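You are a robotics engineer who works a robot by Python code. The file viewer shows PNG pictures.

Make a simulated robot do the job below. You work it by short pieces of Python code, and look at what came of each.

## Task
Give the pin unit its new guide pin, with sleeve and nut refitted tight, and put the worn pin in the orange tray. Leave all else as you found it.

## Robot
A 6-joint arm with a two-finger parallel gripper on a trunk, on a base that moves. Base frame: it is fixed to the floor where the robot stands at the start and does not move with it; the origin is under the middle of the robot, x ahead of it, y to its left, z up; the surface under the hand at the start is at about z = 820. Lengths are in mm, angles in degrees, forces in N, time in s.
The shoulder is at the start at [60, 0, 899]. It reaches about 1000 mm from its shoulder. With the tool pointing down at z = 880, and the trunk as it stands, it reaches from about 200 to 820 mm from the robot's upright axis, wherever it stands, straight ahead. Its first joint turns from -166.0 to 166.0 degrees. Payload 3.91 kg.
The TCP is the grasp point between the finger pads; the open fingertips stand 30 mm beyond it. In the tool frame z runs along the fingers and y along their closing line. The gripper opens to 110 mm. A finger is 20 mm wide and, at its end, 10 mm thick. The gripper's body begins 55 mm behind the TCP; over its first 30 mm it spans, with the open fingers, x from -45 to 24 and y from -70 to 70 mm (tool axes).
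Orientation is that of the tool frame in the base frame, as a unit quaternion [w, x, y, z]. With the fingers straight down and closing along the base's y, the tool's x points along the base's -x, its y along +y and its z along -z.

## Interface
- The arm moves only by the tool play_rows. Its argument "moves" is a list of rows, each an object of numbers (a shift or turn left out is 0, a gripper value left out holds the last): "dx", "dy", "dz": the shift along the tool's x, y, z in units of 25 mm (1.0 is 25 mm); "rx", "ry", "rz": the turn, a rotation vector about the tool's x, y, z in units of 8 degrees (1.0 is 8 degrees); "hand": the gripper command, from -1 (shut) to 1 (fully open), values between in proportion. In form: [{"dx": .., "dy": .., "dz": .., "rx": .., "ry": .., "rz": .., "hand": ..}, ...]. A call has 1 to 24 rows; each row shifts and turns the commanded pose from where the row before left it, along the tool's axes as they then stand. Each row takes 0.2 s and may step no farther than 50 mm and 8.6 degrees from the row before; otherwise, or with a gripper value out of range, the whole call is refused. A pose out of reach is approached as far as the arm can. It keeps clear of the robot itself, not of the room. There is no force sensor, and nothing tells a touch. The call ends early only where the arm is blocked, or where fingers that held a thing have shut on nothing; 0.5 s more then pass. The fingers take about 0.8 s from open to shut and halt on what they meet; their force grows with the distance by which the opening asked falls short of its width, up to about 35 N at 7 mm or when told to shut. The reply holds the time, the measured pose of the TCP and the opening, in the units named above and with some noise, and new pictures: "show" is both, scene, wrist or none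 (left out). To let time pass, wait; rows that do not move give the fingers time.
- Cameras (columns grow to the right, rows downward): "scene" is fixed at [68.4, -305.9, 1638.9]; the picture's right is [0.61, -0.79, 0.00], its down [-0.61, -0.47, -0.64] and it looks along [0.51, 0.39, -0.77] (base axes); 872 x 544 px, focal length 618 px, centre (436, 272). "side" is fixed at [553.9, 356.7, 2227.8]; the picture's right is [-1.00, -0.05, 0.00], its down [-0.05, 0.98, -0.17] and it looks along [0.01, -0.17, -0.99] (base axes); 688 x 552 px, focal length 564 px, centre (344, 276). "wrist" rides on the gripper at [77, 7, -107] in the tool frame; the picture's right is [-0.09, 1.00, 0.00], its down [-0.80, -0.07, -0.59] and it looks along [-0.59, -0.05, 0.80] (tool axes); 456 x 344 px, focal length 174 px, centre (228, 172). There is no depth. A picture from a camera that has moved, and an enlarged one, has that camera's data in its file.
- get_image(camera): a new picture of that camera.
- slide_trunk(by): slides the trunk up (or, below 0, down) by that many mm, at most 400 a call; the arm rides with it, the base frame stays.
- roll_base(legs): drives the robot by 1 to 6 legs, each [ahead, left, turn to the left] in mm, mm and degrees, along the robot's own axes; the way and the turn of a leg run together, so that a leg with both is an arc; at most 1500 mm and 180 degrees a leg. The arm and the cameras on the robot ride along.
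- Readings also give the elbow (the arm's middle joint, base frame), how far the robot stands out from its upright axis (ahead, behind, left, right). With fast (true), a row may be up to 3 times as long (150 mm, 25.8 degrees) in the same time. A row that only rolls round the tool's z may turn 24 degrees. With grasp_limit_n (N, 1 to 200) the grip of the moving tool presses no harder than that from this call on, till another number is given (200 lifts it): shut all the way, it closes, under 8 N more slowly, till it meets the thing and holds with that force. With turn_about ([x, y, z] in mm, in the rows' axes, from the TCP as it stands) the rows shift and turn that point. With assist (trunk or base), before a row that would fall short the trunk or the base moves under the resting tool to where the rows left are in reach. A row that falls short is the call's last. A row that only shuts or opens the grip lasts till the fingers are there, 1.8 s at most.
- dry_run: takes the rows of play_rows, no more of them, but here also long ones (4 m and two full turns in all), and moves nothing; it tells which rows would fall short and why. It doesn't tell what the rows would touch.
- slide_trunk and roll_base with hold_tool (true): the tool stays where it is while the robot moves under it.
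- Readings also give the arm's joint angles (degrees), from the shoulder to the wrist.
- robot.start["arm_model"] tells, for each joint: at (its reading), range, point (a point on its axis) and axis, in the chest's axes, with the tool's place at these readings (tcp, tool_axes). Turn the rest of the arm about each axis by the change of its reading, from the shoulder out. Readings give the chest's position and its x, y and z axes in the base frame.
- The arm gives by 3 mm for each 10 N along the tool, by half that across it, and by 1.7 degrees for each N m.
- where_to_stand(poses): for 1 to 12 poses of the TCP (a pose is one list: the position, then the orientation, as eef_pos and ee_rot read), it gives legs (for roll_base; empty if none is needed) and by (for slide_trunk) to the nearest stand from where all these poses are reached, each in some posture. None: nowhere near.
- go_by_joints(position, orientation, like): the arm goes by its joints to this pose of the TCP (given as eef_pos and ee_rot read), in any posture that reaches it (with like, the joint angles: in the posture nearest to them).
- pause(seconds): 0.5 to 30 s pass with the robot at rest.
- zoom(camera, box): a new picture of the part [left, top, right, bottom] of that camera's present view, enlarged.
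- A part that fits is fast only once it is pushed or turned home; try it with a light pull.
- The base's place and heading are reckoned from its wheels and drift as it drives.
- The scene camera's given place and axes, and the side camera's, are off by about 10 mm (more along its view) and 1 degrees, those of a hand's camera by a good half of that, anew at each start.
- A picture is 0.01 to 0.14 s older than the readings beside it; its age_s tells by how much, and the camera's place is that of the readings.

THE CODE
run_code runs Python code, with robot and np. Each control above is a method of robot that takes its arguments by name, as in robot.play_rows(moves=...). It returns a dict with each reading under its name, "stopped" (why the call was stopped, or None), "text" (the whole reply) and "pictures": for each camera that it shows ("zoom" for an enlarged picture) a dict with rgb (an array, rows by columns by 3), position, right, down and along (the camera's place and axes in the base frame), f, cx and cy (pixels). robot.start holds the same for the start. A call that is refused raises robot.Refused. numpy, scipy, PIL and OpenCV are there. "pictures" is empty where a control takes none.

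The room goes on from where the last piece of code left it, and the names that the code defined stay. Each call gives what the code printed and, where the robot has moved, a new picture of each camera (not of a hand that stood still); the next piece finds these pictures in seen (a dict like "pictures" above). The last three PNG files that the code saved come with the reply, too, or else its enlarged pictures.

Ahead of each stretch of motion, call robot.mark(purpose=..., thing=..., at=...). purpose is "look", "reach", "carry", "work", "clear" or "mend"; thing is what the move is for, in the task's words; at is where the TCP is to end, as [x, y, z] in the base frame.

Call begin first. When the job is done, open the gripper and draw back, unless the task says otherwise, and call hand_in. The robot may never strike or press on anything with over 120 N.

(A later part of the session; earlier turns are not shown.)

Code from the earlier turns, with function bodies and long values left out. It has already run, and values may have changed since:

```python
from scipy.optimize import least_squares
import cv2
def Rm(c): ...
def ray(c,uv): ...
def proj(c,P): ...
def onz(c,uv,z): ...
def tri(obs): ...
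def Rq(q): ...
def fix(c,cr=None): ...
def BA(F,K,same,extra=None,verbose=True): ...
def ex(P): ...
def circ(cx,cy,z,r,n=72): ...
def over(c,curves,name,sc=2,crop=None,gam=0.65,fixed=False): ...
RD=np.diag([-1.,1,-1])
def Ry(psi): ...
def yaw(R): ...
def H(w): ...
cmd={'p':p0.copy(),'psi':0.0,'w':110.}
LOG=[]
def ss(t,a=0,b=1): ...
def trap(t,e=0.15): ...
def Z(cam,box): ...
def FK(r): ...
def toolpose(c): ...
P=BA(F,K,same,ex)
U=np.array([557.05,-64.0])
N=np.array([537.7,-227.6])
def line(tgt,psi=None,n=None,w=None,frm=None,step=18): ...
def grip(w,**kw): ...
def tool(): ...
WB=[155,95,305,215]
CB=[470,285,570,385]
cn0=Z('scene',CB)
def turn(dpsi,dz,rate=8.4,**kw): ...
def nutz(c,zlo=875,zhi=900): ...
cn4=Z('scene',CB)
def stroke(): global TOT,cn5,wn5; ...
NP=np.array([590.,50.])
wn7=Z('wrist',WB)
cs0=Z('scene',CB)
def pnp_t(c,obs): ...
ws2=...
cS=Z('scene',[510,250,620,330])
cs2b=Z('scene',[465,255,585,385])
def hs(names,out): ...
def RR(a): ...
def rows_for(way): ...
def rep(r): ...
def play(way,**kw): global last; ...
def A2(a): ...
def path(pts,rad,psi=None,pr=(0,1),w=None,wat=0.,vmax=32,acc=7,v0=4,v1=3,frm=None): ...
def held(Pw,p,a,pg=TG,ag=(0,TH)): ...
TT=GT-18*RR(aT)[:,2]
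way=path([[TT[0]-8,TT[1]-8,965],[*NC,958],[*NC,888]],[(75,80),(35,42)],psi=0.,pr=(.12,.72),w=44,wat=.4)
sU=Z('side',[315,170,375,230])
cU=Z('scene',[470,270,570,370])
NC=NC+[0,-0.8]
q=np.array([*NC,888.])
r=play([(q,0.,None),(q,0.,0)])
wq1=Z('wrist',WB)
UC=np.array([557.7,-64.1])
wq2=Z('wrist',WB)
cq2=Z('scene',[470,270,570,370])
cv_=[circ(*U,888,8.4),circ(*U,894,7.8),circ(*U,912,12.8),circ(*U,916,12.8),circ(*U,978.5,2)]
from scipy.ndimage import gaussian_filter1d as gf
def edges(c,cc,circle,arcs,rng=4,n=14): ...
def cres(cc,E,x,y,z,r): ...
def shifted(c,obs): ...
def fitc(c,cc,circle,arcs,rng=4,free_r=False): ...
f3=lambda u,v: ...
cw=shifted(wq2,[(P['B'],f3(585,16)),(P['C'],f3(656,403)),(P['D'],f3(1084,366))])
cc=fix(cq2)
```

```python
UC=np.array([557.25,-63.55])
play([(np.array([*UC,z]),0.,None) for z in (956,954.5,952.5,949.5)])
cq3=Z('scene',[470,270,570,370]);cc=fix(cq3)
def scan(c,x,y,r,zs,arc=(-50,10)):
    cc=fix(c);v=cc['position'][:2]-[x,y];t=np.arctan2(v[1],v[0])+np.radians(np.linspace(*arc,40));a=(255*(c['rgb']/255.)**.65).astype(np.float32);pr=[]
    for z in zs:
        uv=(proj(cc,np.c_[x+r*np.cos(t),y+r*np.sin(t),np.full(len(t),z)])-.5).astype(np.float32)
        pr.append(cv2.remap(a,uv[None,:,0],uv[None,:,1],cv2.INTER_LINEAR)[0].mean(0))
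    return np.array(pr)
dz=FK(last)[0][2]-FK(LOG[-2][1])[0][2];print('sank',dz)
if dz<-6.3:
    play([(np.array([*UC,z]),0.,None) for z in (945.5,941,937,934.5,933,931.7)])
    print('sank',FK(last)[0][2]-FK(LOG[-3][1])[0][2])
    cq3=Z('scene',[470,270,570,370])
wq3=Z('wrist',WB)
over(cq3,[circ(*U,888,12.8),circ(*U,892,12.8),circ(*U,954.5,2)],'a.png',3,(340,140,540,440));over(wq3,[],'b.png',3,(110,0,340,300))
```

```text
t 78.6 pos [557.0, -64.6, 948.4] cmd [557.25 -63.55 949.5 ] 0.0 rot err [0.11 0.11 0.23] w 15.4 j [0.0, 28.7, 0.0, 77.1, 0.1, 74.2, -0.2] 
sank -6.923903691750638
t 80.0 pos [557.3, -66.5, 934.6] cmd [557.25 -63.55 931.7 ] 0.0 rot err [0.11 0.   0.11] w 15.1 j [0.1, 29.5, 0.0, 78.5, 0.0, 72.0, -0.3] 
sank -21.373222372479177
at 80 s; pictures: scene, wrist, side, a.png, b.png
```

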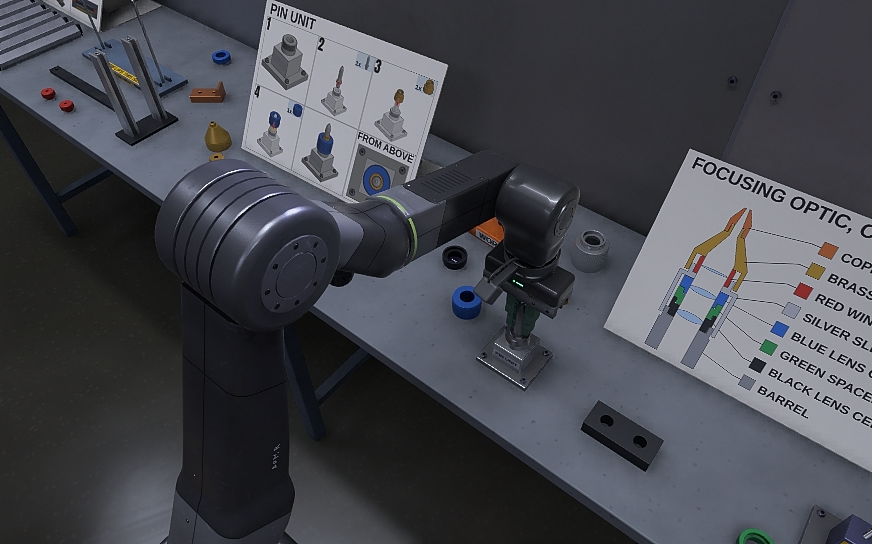

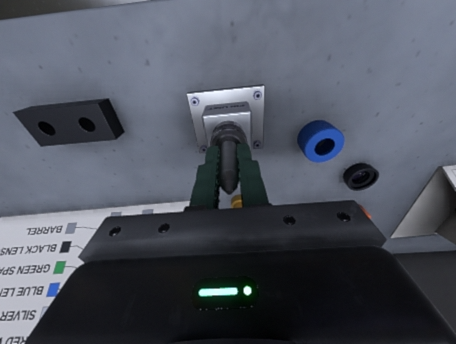

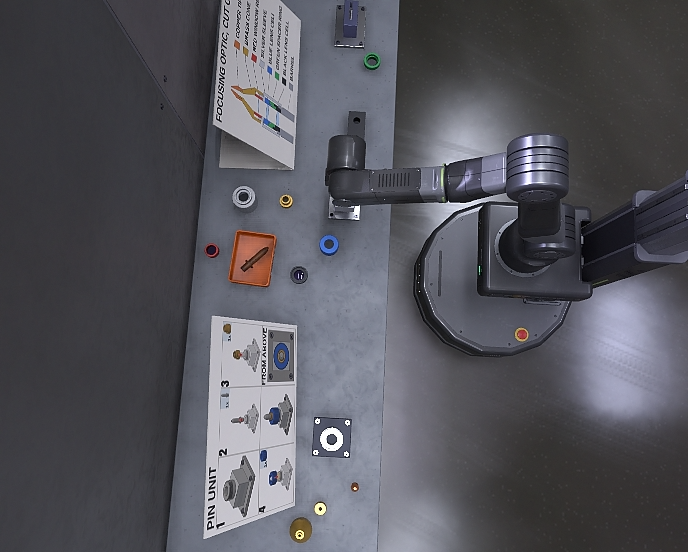

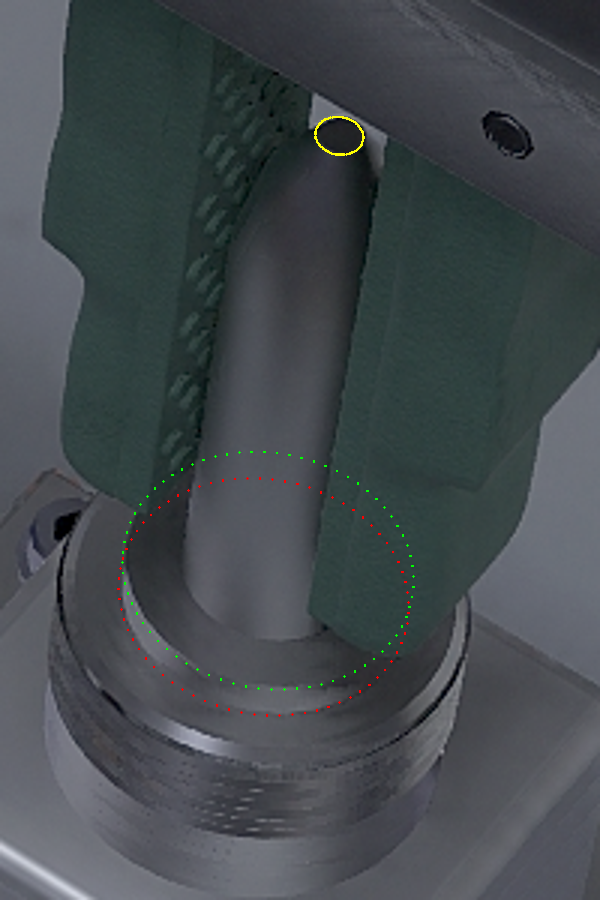

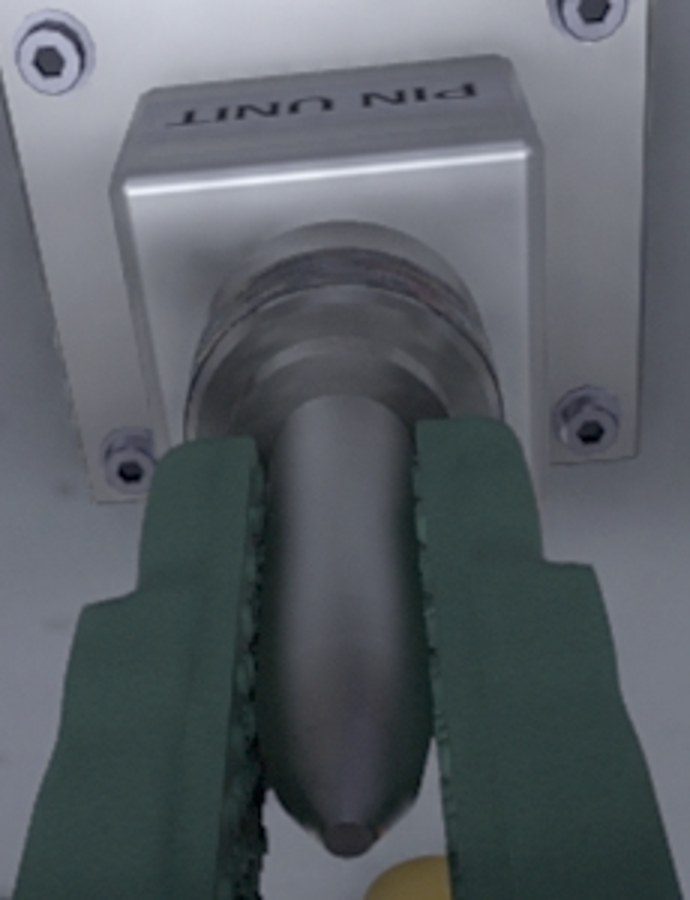

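```python
sc=dict(seen['scene'],cam='scene');sd=dict(seen['side'],cam='side')
k0=tri([(fix(sc),(604,328)),(fix(sd),(294,169))]);k1=tri([(fix(sc),(690,149)),(fix(sd),(213,124))]);print(k0,k1)
SV=np.array([704.,-57.5]);qS=np.array([*SV,856.])
nrm=np.cross(k1[0]-k0[0],[0,1,0]);nrm/=np.linalg.norm(nrm)
cl=[]
for pt in ([100,-15,-90],[100,30,-90],[24,-70,-55],[24,70,-55]):
    Q=qS-[0,0,5]+RR(85.)@pt;cl.append(max((Q-k0[0])@nrm,Q[1]-max(k0[0][1],k1[0][1])));print(Q,cl[-1])
assert min(cl)>20
robot.mark(purpose='clear',thing='new guide pin',at=[590,-62,955])
grip(56)
robot.mark(purpose='mend',thing='sleeve',at=[*SV,852])
way=path([[*UC,958],[*SV,945],qS],[(24,50),(60,60)],psi=85.,pr=(.2,.85))
for q,a,_ in way: print(q,round(a,1))
play(way);tool()
wr0=Z('wrist',WB);cr0=Z('scene',[495,240,615,350])
```

```text
(array([ 690.48, -145.11,  822.69]), [0.5, 0.5]) (array([ 840.47, -140.37, 1081.14]), [1.2, 1.2])
[ 710.23 -158.43  941.  ] 42.30432938412805
[ 665.4 -154.5  941. ] 81.07696471823813
[771.64 -87.51 906.  ] 52.8558010958365
[632.17 -75.31 906.  ] 92.24481288469819
t 81.3 pos [556.3, -66.2, 930.5] cmd [557.25 -63.55 931.7 ] 0.0 rot err [0.11 0.11 0.11] w 56.2 j [0.0, 29.7, 0.0, 78.7, -0.1, 71.7, -0.2] 
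[557.32 -63.55 935.74] 0.0
[559.18 -63.47 942.33] 0.0
[565.99 -63.19 949.12] 0.0
[577.86 -62.7  953.12] 0.5
[593.24 -62.07 954.27] 5.8
[611.49 -61.31 953.2 ] 14.0
[631.74 -60.48 951.4 ] 22.3
[652.04 -59.64 949.33] 30.5
[671.59 -58.84 943.69] 38.8
[688.28 -58.15 932.15] 47.0
[698.83 -57.71 915.5 ] 55.3
[703.08 -57.54 898.9 ] 63.6
[704.   -57.5  884.61] 71.8
[704.   -57.5  873.93] 80.0
[704.   -57.5  866.65] 84.7
[704.   -57.5  861.69] 85.0
[704.   -57.5  858.31] 85.0
[704.  -57.5 856. ] 85.0
t 85.2 pos [703.8, -58.8, 854.7] cmd [704.  -57.5 856. ] 85.0 rot err [0.01 0.32 0.06] w 56.2 j [-0.5, 51.9, 0.0, 53.2, 0.0, 75.2, -84.5] 
  tool [704.06 -58.27 856.61] d [ 0.06 -0.77  0.61] yaw 85.01 tilt [-0.38  0.07]
at 85 s; pictures: scene, wrist, side, 165_zoom.png, 166_zoom.png
```

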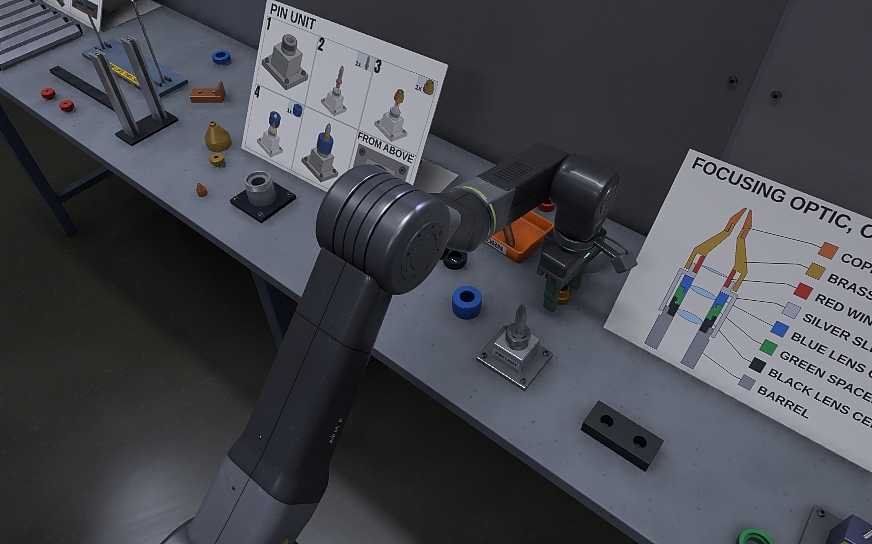

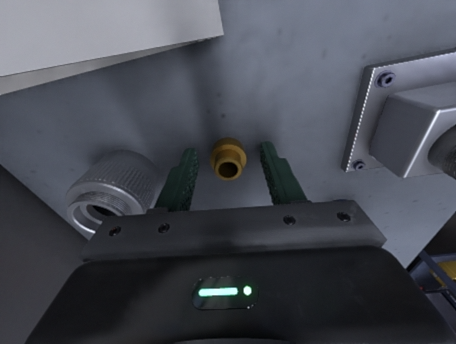

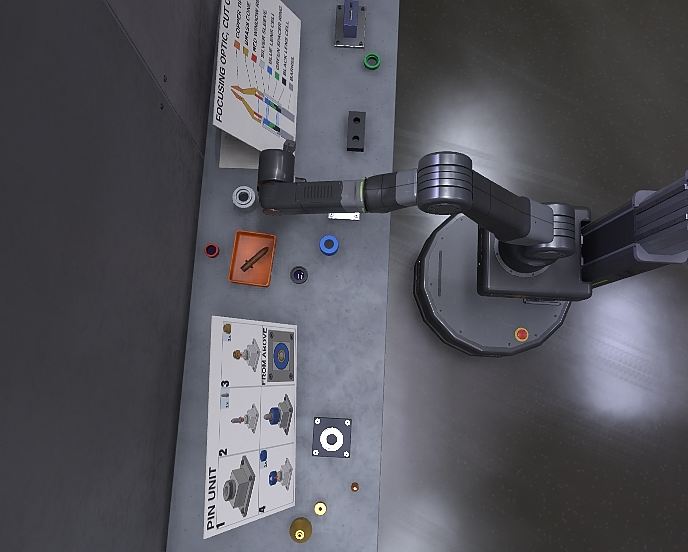

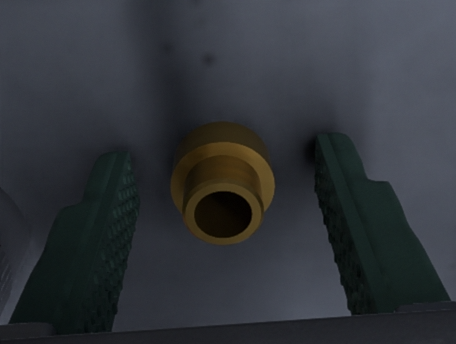

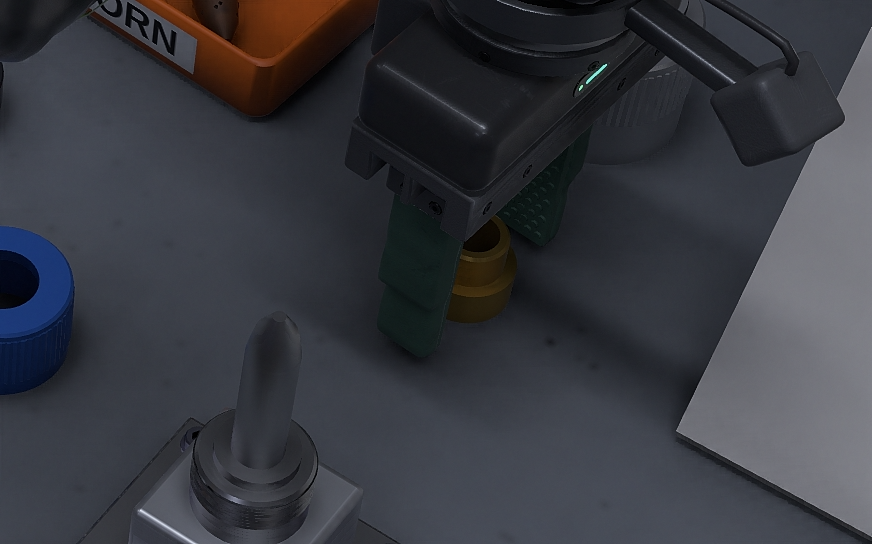

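```python
def toolcam(c):
    # the wrist camera in an upright frame at the TCP (axes as for yaw 0)
    cc=fix(c);p,R=toolpose(c);M=RD@R.T;d=dict(cc);d['position']=M@(cc['position']-p)
    for k in ('right','down','along'): d[k]=M@cc[k]
    return d
def fitbody(c,cc,model,x0,rng=3,fixz=False):
    x=np.array(x0,float)
    for it in range(3):
        Es=[edges(c,cc,(x[0],x[1],x[2]+h,r),arcs,rng if it==0 else 2) for h,r,arcs in model]
        s=least_squares(lambda p:np.concatenate([cres(cc,E,p[0],p[1],(x0[2] if fixz else p[2])+h,r) for E,(h,r,_) in zip(Es,model)]),x,loss='cauchy',f_scale=.15);x=s.x
    return x,float(np.median(np.abs(s.fun)).round(2))
SL=[(0,15.7,[(-60,60)]),(14,15.7,[(-60,60)]),(28.7,8.2,[(-180,0),(0,180)]),(28,11.6,[(100,260)])]
for c,x0 in ((ws2,(0,0,-47.3)),(wr0,(0,-.3,-37.5))):
    x,e=fitbody(c,toolcam(c),SL,x0);print(x,e,fitbody(c,toolcam(c),SL,x0,fixz=True))
over(toolcam(wr0),[circ(x[0],x[1],x[2]+h,r) for h,r,_ in SL],'a.png',4,(140,100,310,260),fixed=True)
for z in (854,855,856): print(z,proj(fix(cr0),np.array([704,-58,z])+RR(85.)@[9.6,-28,30]))
```

```text
[  0.88  -0.2  -48.97] 0.13 (array([  0.15,  -0.14, -47.3 ]), 0.11)
[  1.31   0.88 -39.54] 0.37 (array([ -0.71,  -0.74, -37.5 ]), 0.4)
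854 [539.95 242.19]
855 [540.44 240.31]
856 [540.93 238.43]
at 85 s; pictures: a.png
```

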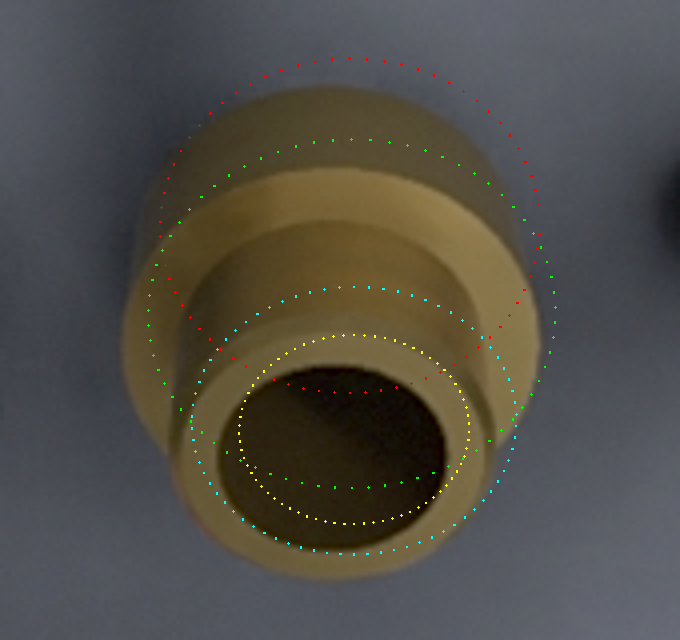

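```python
SL=[(0,15.7,[(-60,60)]),(14,15.7,[(-100,0),(0,100)]),(28.7,8.2,[(-180,0),(0,180)]),(28,11.6,[(100,260)])]
for x0 in ((3.5,-.6,-38),(1.5,-.6,-35)):
    x,e=fitbody(wr0,toolcam(wr0),SL,x0);print(x,e,fitbody(wr0,toolcam(wr0),SL,x0,fixz=True))
over(toolcam(wr0),[circ(x[0],x[1],x[2]+h,r) for h,r,_ in SL],'a.png',4,(140,100,310,260),fixed=True)
xs,e=fitbody(cS,fix(cS),SL,(703.7,-57.4,817.6),fixz=True);print('scene',xs,e)
tp=np.array([704,-60,855.]);
over(cr0,[np.vstack([np.linspace(tp+RR(85.)@[9.6,s*28,30],tp+RR(85.)@[-9.6,s*28,30],10) for s in (-1,1)]+[np.linspace(tp+RR(85.)@[9.6,s*28,30],tp+RR(85.)@[9.6,s*28,-30],20) for s in (-1,1)])],'b.png',3,(360,140,620,380))
wr1=Z('wrist',[325,50,456,185]);over(wr1,[P['C'],P['D']],'c.png',2.5)
```

```text
[  2.87  -0.88 -38.46] 0.09 (array([  2.58,  -0.85, -38.  ]), 0.1)
[  2.87  -0.88 -38.46] 0.09 (array([  1.07,  -0.74, -35.  ]), 0.26)
scene [703.25 -57.68 817.6 ] 0.15
at 85 s; pictures: a.png, b.png, c.png
```

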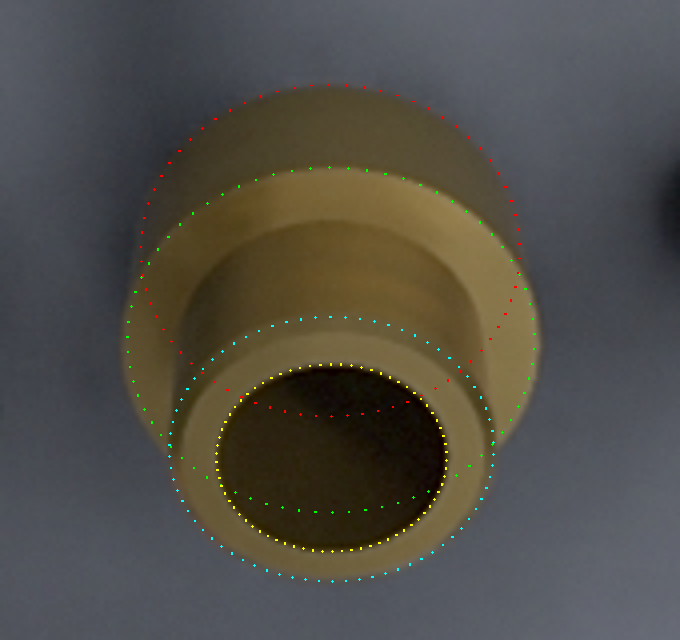

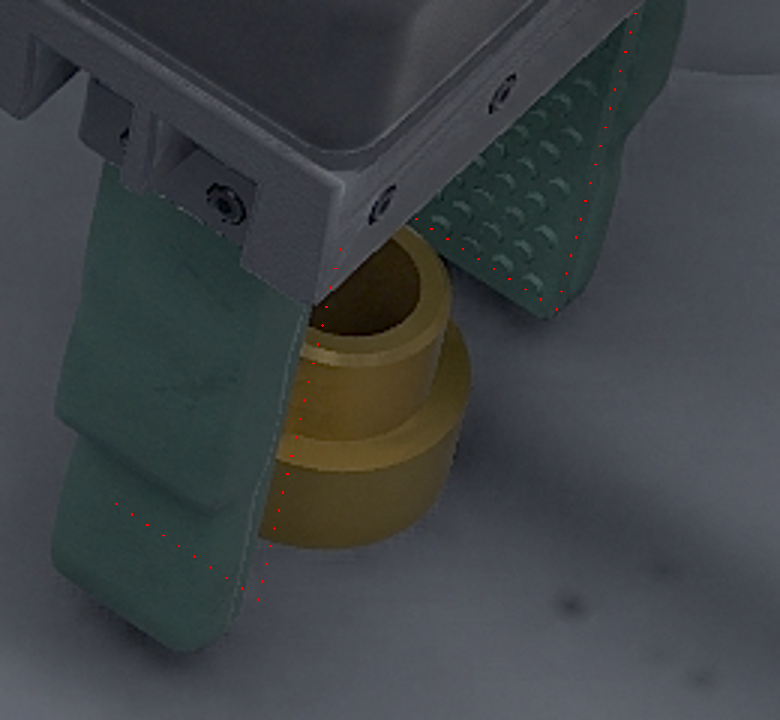

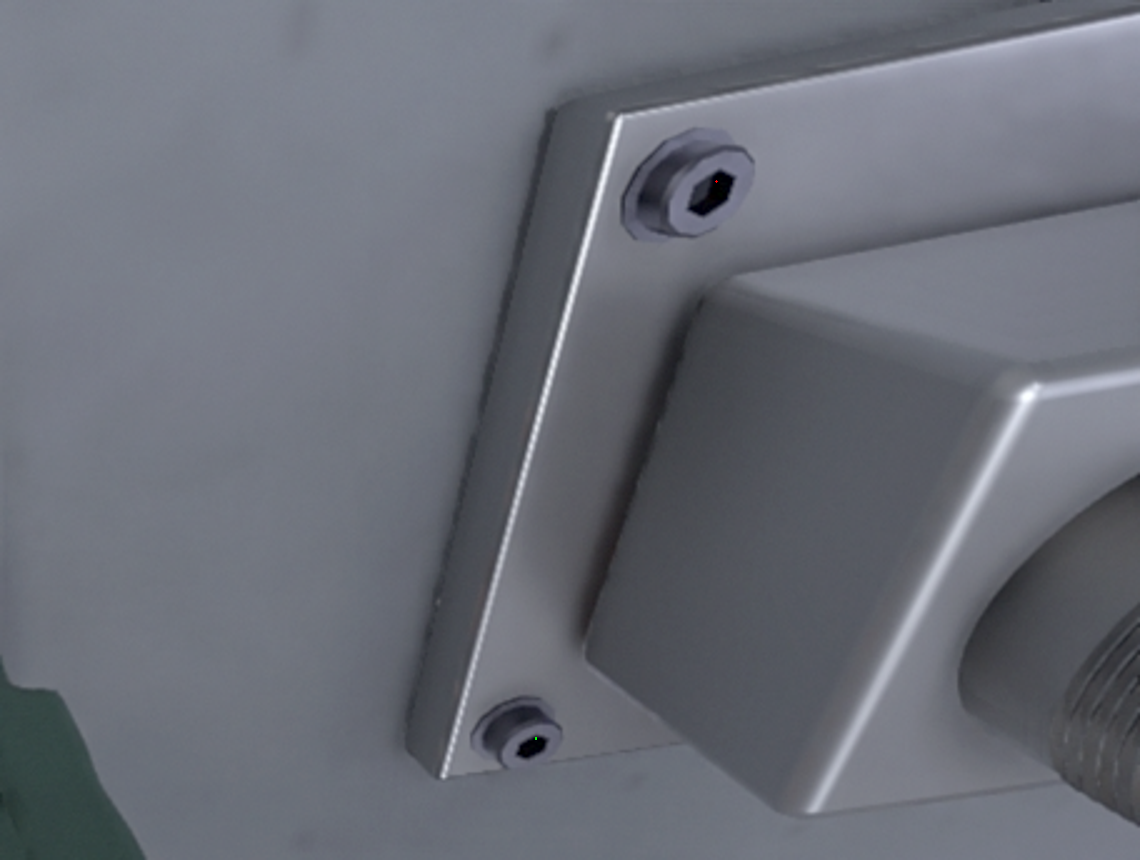

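```python
q=qS+[0.9,2.1,-5]
r=play([(qS+[.6,1.6,-3],85.,None),(q,85.,None),(q,85.,0)]);wr2=Z('wrist',WB)
x2,e=fitbody(wr2,toolcam(wr2),SL,(0.8,-.2,-33.5),rng=5);print(x2,e)
assert 29<r['grip_width']<33
robot.mark(purpose='carry',thing='sleeve',at=[557.3,-64,924])
UC=np.array([557.2,-63.6])
play(path([[q[0],q[1],1001],[*UC,1001],[*UC,991]],[(100,95),(25,9)],v0=3,acc=4,vmax=24));tool()
wr3=Z('wrist',WB);cr3=Z('scene',[470,260,570,360])
x3,e=fitbody(wr3,toolcam(wr3),SL,x2,rng=4);print(x3,e)
over(wr3,[],'a.png',2.5,(80,0,380,300));over(cr3,[circ(*U,958.5,15.9),circ(*U,972.5,15.9),circ(*U,892,12.8),circ(*U,938,7.8)],'b.png',2.5,(330,90,560,450))
```

```text
t 87.0 pos [703.4, -57.3, 850.6] cmd [704.9 -55.4 851. ] 85.0 rot err [-0.24  0.09 -0.11] w 30.5 j [-0.8, 52.2, 0.0, 53.5, -0.1, 74.3, -84.1] 
[  0.19  -0.15 -33.56] 0.05
t 90.5 pos [556.8, -64.3, 991.2] cmd [557.2 -63.6 991. ] 85.0 rot err [-0.24  0.09 -0.11] w 30.5 j [-0.2, 26.7, 0.0, 72.9, -0.1, 80.5, -84.7] 
  tool [556.86 -63.35 992.02] d [-0.34  0.25  1.02] yaw 84.98 tilt [-0.24 -0.02]
[ -0.1   -0.13 -33.04] 0.07
at 91 s; pictures: scene, wrist, side, a.png, b.png
```

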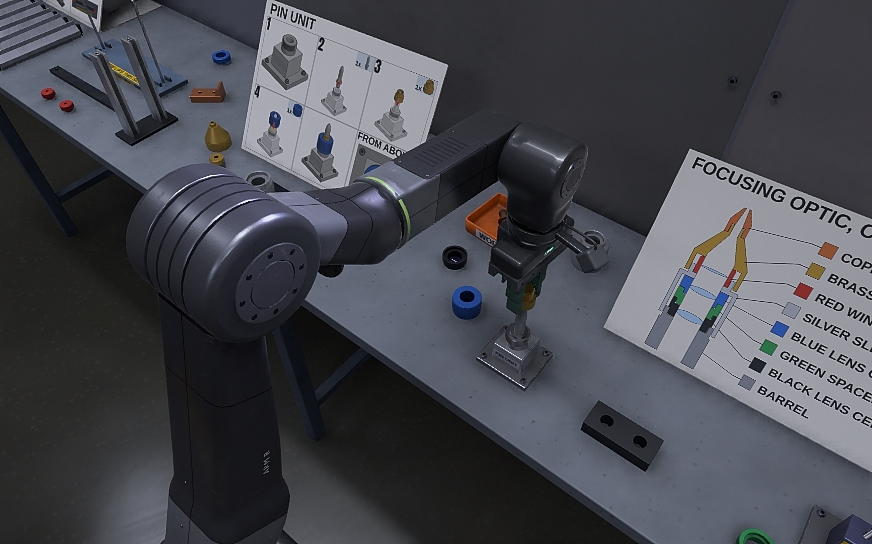

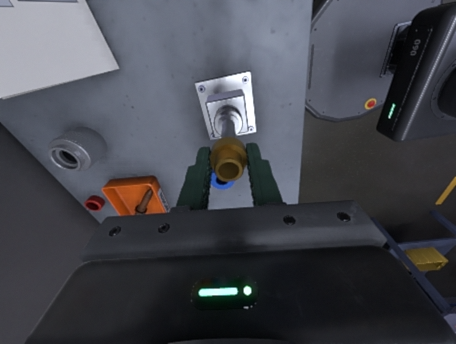

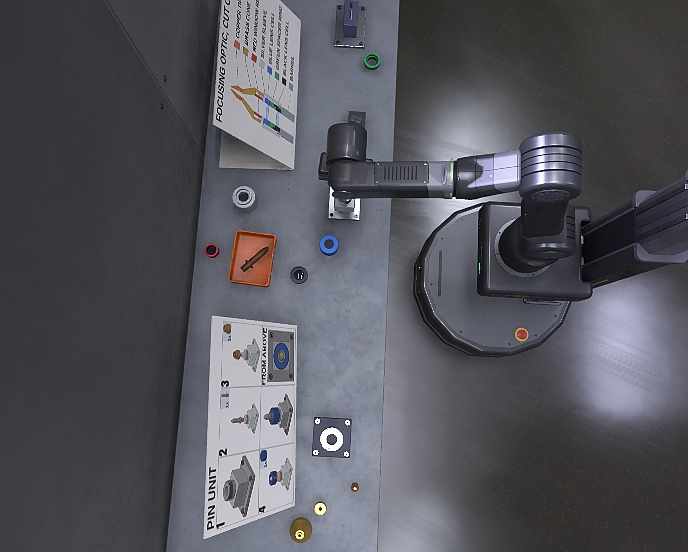

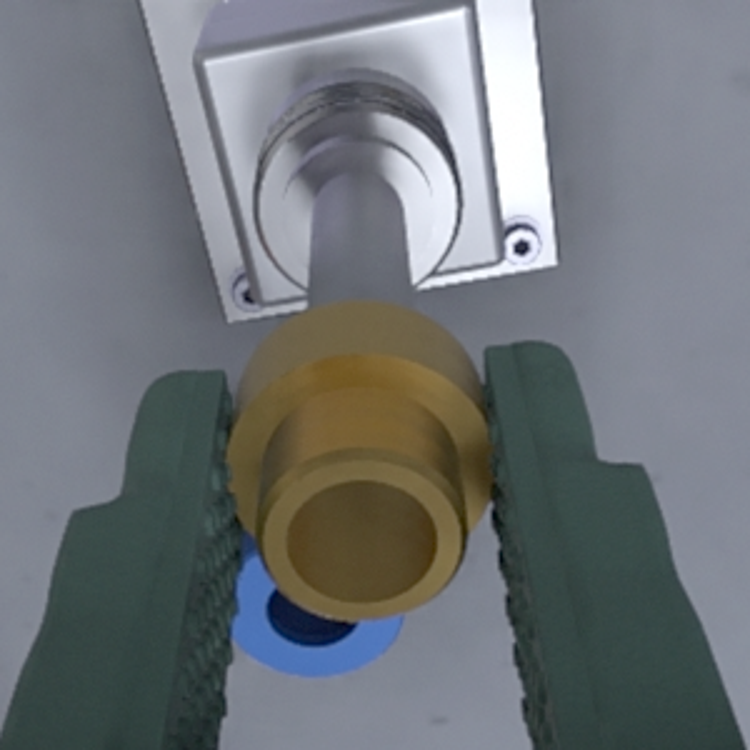

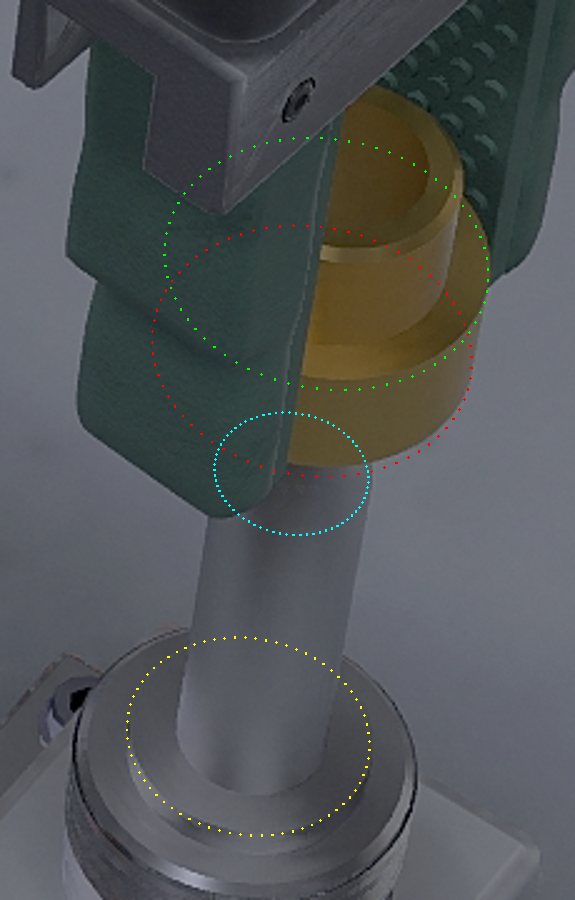

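```python
play([(np.array([*UC,z]),85.,None) for z in (988,983,977,971,965,958,950,941,933,927,924,922,921)]);tool()
print(FK(last)[0]-FK(LOG[-2][1])[0])
wr4=Z('wrist',WB);cr4=Z('scene',CB)
print(fitbody(wr4,toolcam(wr4),SL[:2],x3,rng=4))
over(wr4,[],'a.png',2.5,(80,0,380,340));over(cr4,[circ(*U,892,15.7),circ(*U,906,15.7),circ(*U,920,11.6)],'b.png',3,(330,90,560,370))
```

```text
t 93.2 pos [557.0, -65.4, 924.5] cmd [557.2 -63.6 921. ] 85.0 rot err [-0.08 -0.08 -0.11] w 30.5 j [0.0, 30.1, 0.0, 79.3, 0.0, 70.6, -84.9] 
  tool [556.64 -64.3  923.79] d [-0.56 -0.7   2.79] yaw 84.91 tilt [-0.14  0.02]
[ -0.13  -1.   -66.59]
(array([ -1.54,   0.01, -29.98]), 0.03)
at 93 s; pictures: scene, wrist, side, a.png, b.png
```

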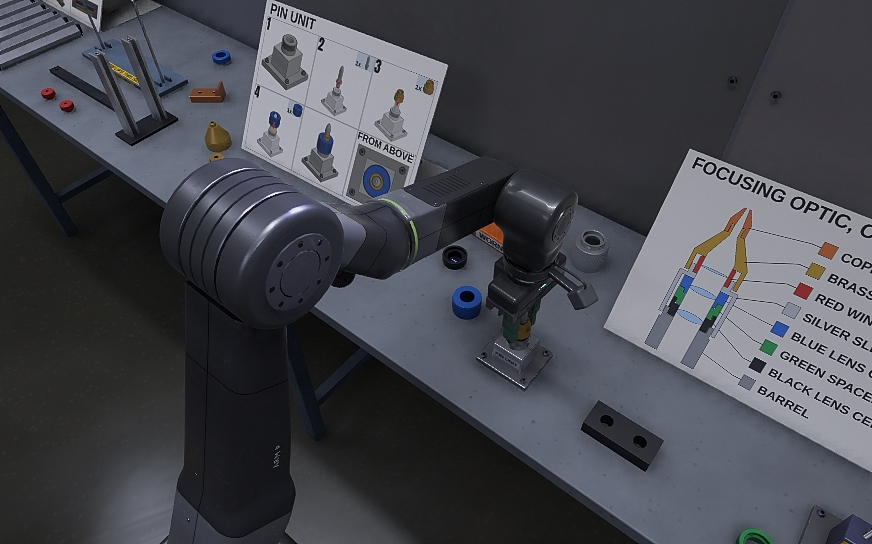

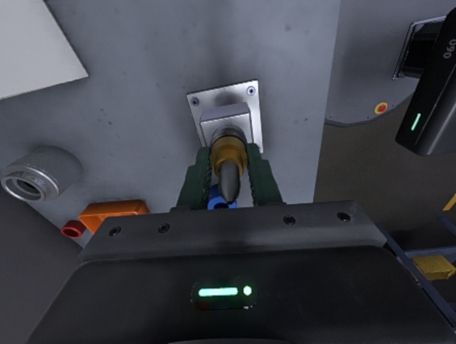

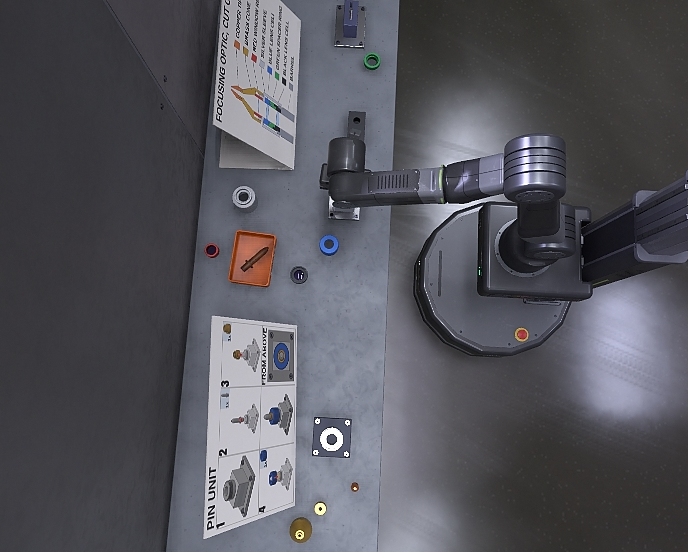

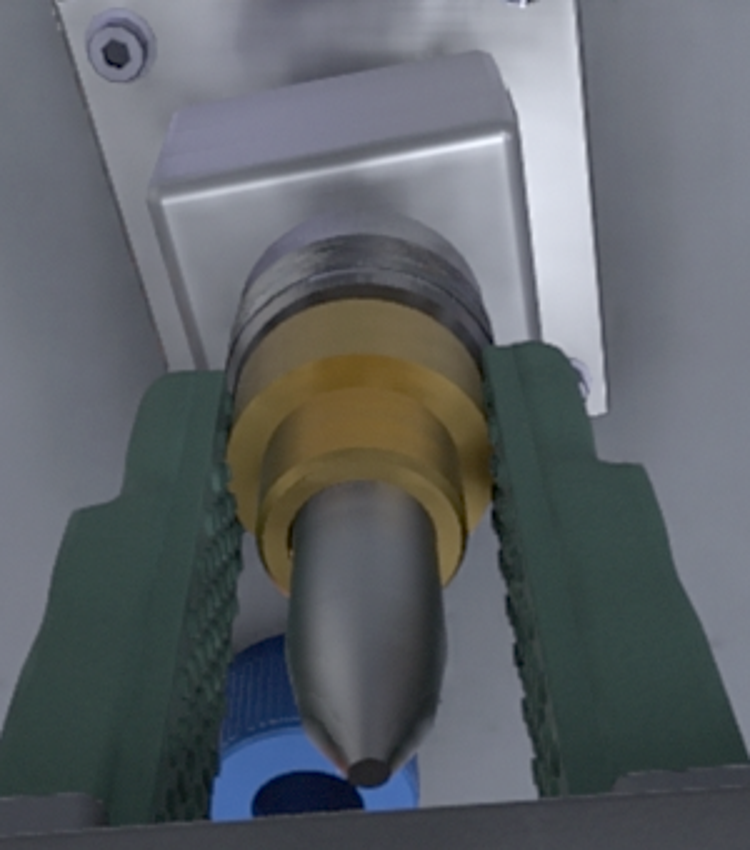

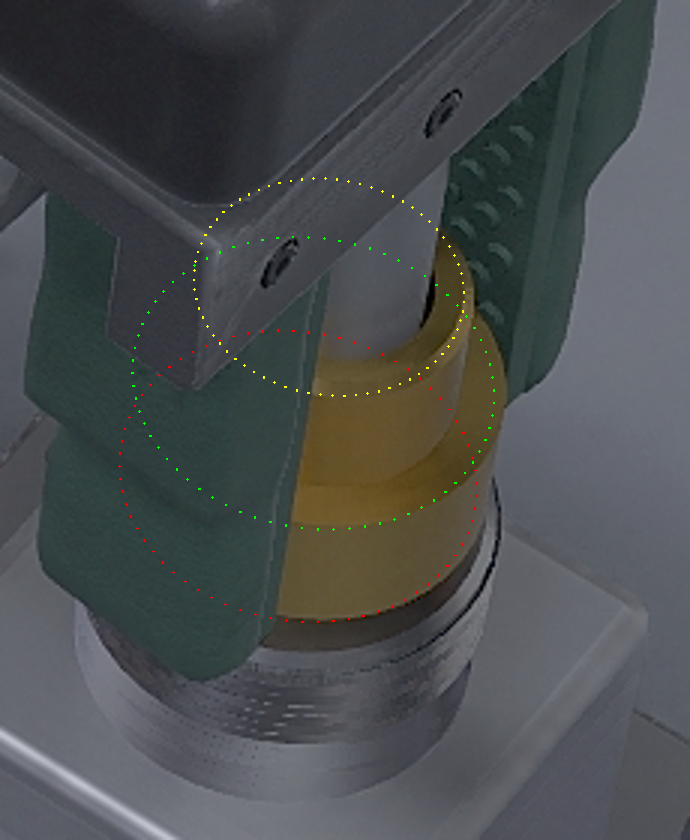

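```python
NM=[(0,23.3,[(-70,0),(0,70)]),(31.2,12.3,[(-180,0),(0,180)])]
a_,e1=fitbody(cs0,fix(cs0),NM,(590,49.3,817.3),rng=4,fixz=True);b_,e2=fitbody(cq3,fix(cq3),NM,(590.6,51.3,817.3),rng=4,fixz=True);print(a_,e1,b_,e2)
NP2=NP+(b_-a_)[:2];print(NP2);assert np.linalg.norm(NP2-NP)<4
robot.mark(purpose='clear',thing='sleeve',at=[565,-35,952])
grip(70)
robot.mark(purpose='reach',thing='nut',at=[*NP2,853])
way=path([[*UC,958],[*NP2,942],[*NP2,856]],[(34,45),(50,55)],psi=148.,pr=(.25,.9))
for q,a,_ in way: print(q,round(a,1))
play(way);tool()
wt0=Z('wrist',WB);ct0=Z('scene',CB)
NW=[(0,23.3,[(-55,0),(0,55)]),(31.2,12.3,[(-180,0),(0,180)]),(30.2,23.3,[(120,240)])]
print('ref',fitbody(wn7,toolcam(wn7),NW,(0,0,-33.8),rng=4))
x,e=fitbody(wt0,toolcam(wt0),NW,(0,0,-37),rng=7);print(x,e)
over(toolcam(wt0),[circ(x[0],x[1],x[2]+h,r) for h,r,_ in NW],'a.png',2.5,(70,50,380,320),fixed=True)
over(ct0,[circ(*U,892,15.7),circ(*U,906,15.7),circ(*U,920,11.6),circ(*U,954.5,2)],'b.png',3,(330,90,560,370))
```

```text
[589.85  49.42 817.3 ] 0.09 [589.89  51.44 817.3 ] 0.07
[590.04  52.02]
t 94.5 pos [555.5, -65.8, 921.3] cmd [557.2 -63.6 921. ] 85.0 rot err [-0.24  0.09 -0.11] w 70.6 j [0.0, 30.3, 0.0, 79.6, -0.1, 70.1, -84.9] 
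[557.23 -63.51 926.91] 85.0
[557.84 -61.34 937.47] 85.0
[560.68 -51.34 948.92] 85.0
[566.18 -31.98 952.94] 87.3
[573.11  -7.59 950.25] 95.5
[580.32  17.81 945.43] 104.0
[586.41  39.24 930.98] 112.5
[589.41  49.8  908.44] 120.9
[590.04  52.   888.16] 129.4
[590.04  52.02 873.5 ] 137.9
[590.04  52.02 864.61] 146.0
[590.04  52.02 859.24] 148.0
[590.04  52.02 856.  ] 148.0
t 97.5 pos [588.4, 51.8, 854.9] cmd [590.04  52.02 856.  ] 148.0 rot err [-0.06 -0.22  0.31] w 70.6 j [-12.6, 38.2, 0.0, 78.7, -0.1, 62.9, -135.6] 
  tool [590.64  51.27 855.54] d [ 0.6  -0.75 -0.46] yaw 148.23 tilt [ 0.06 -0.12]
ref (array([  0.25,  -0.14, -34.08]), 0.06)
[  1.47  -0.14 -36.93] 0.07
at 98 s; pictures: scene, wrist, side, a.png, b.png
```

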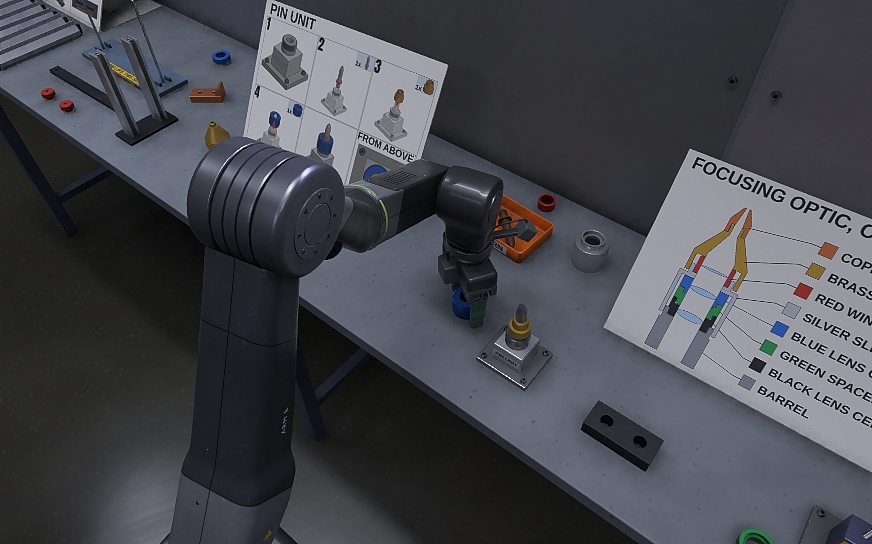

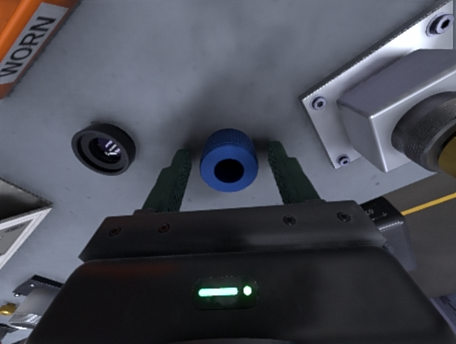

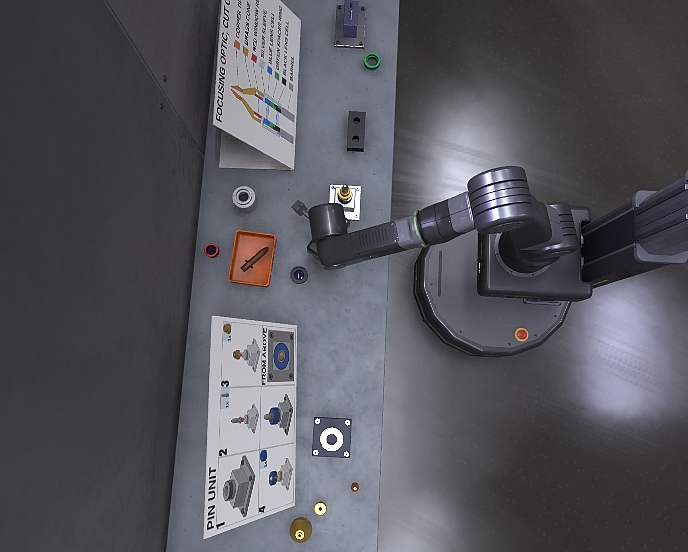

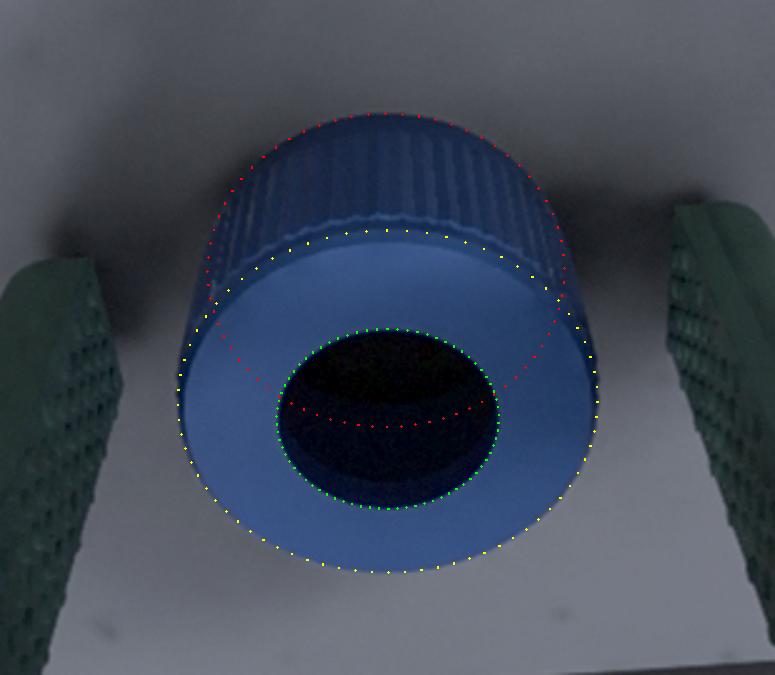

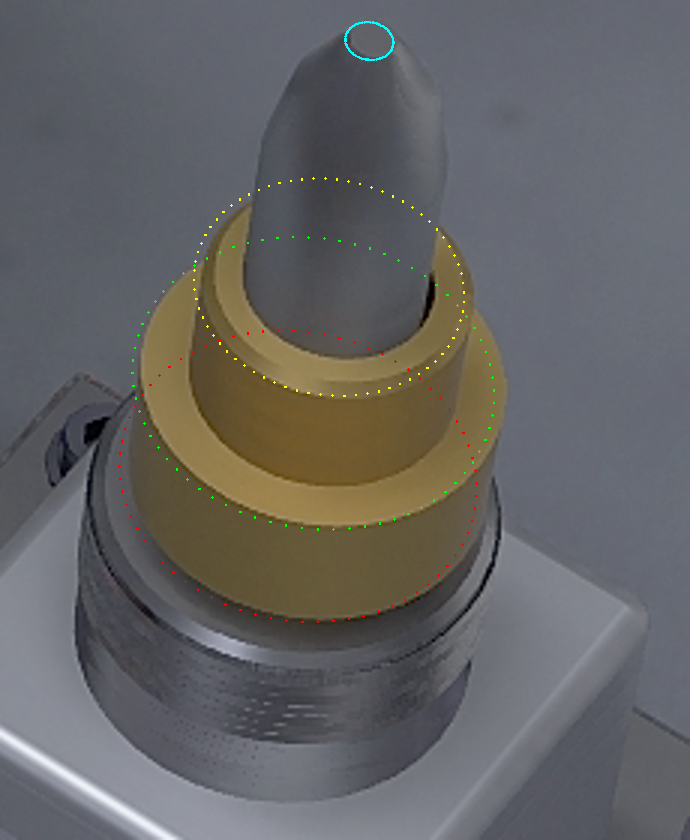

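```python
q=cmd['p']+[-1.15,0.75,-3]
r=play([(q,148.,None),(q,148.,0)]);wt1=Z('wrist',WB)
print(fitbody(wt1,toolcam(wt1),NW,(0.3,0,-34),rng=5))
assert 44<r['grip_width']<48
UC=np.array([557.3,-64.2])
robot.mark(purpose='carry',thing='nut',at=[*UC,918])
way=path([[q[0],q[1],1010],[*UC,1010],[*UC,934]],[(95,70),(25,18)],psi=165.,pr=(.2,.65),v0=3,acc=4,vmax=22)
play(way);tool()
wt2=Z('wrist',WB);ct2=Z('scene',CB)
xh,e=fitbody(wt2,toolcam(wt2),[NW[0],(31.2,12.3,[(-100,100)]),(30.2,23.3,[(110,150),(210,250)])],(0.3,0,-34),rng=4);print(xh,e)
over(wt2,[P[k] for k in 'ABCD'],'a.png',2.5,(80,0,380,340));over(ct2,[circ(*U,900,23.3),circ(*U,930.2,23.3),circ(*U,931.2,12.3)],'b.png',3,(320,90,560,370))
```

```text
t 99.3 pos [587.3, 51.2, 851.8] cmd [588.89  52.77 853.  ] 148.0 rot err [-0.08  0.14  0.2 ] w 46.9 j [-12.6, 38.3, 0.0, 79.1, -0.1, 62.6, -135.5] 
(array([ -0.71,  -0.17, -34.3 ]), 0.06)
t 103.6 pos [556.4, -65.8, 933.9] cmd [557.3 -64.2 934. ] 165.0 rot err [ 0.21 -0.14 -0.17] w 46.9 j [0.0, 29.5, 0.0, 78.5, 0.2, 71.9, -164.8] 
  tool [558.26 -64.54 934.19] d [ 0.96 -0.34  0.19] yaw 164.77 tilt [0.06 0.15]
[ -0.76  -0.14 -34.22] 0.04
at 104 s; pictures: scene, wrist, side, a.png, b.png
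```

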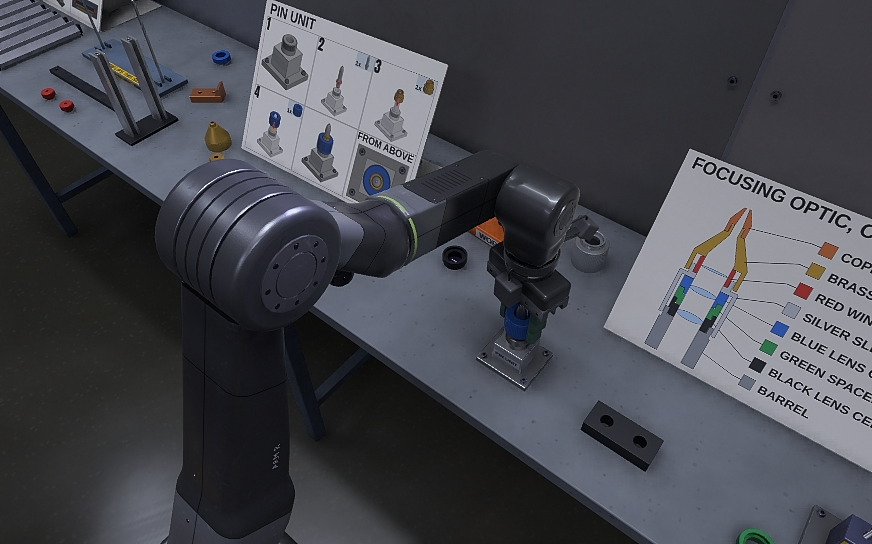

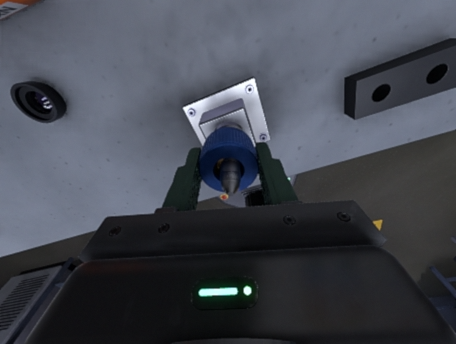

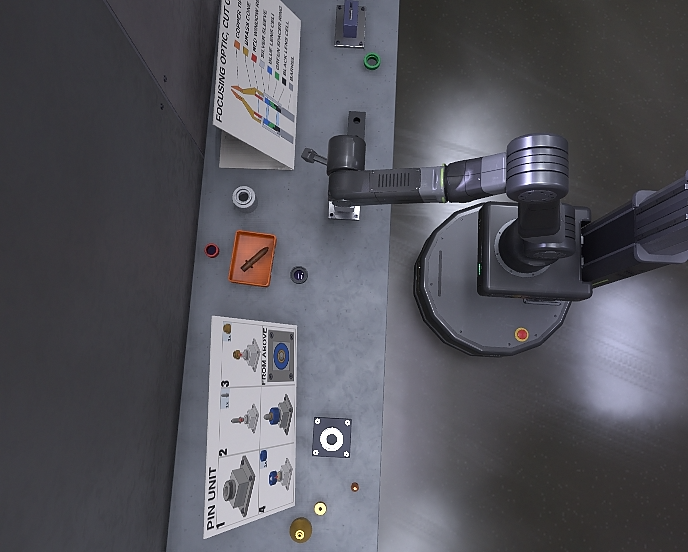

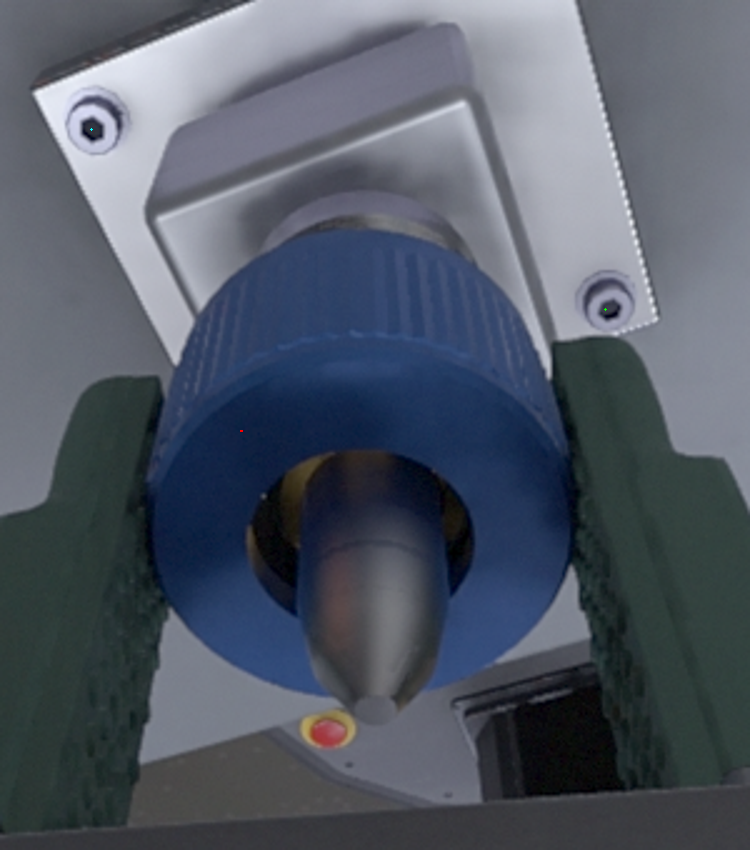

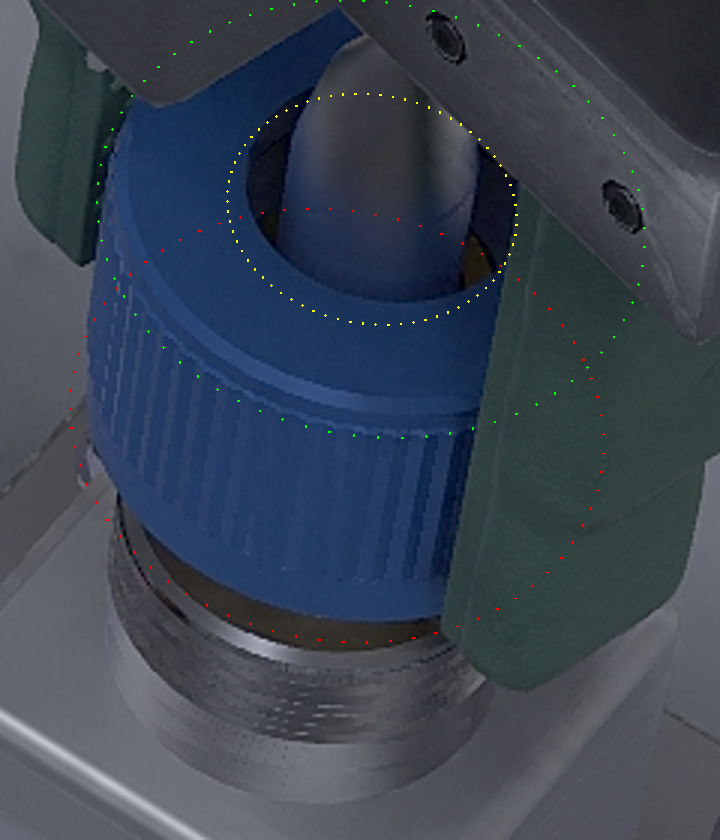

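```python
NS=[(0,23.3,[(-90,-40),(-40,10)]),(31.2,12.3,[(-110,-40),(-40,30)])]
for z in (899.5,900.2,901): print(fitbody(ct2,fix(ct2),NS,(559.3,-64.4,z),rng=4,fixz=True))
print('ref on thread',fitbody(cn4,fix(cn4),NS[:1],(557.2,-64,883.5),rng=3,fixz=True),fitbody(cn0,fix(cn0),[(0,23.3,[(-90,-30),(-30,45)])],(557.2,-64,880.75),rng=3,fixz=True))
f4=lambda u,v:(u/2.5+80,v/2.5)
cw=shifted(wt2,[(P['D'],f4(93,128)),(P['B'],f4(609,307)),(P['tip']+[.1,-.1,0],f4(376,711))])
print(fitbody(wt2,cw,[NW[0],(31.2,12.3,[(-100,100)]),(30.2,23.3,[(110,150),(210,250)])],(559.2,-64.4,900.2),rng=4))
```

```text
(array([560.11, -63.78, 899.5 ]), 0.12)
(array([559.67, -64.01, 900.2 ]), 0.11)
(array([559.15, -64.27, 901.  ]), 0.1)
ref on thread (array([557.09, -64.1 , 883.5 ]), 0.03) (array([557.07, -64.15, 880.75]), 0.06)
tool [557.92 -63.63 933.35] [ 0.56 -0.29  0.79  0.5  -0.73 -0.1 ]
(array([558.72, -63.65, 899.14]), 0.03)
at 104 s; pictures: none, as the robot has not moved
```

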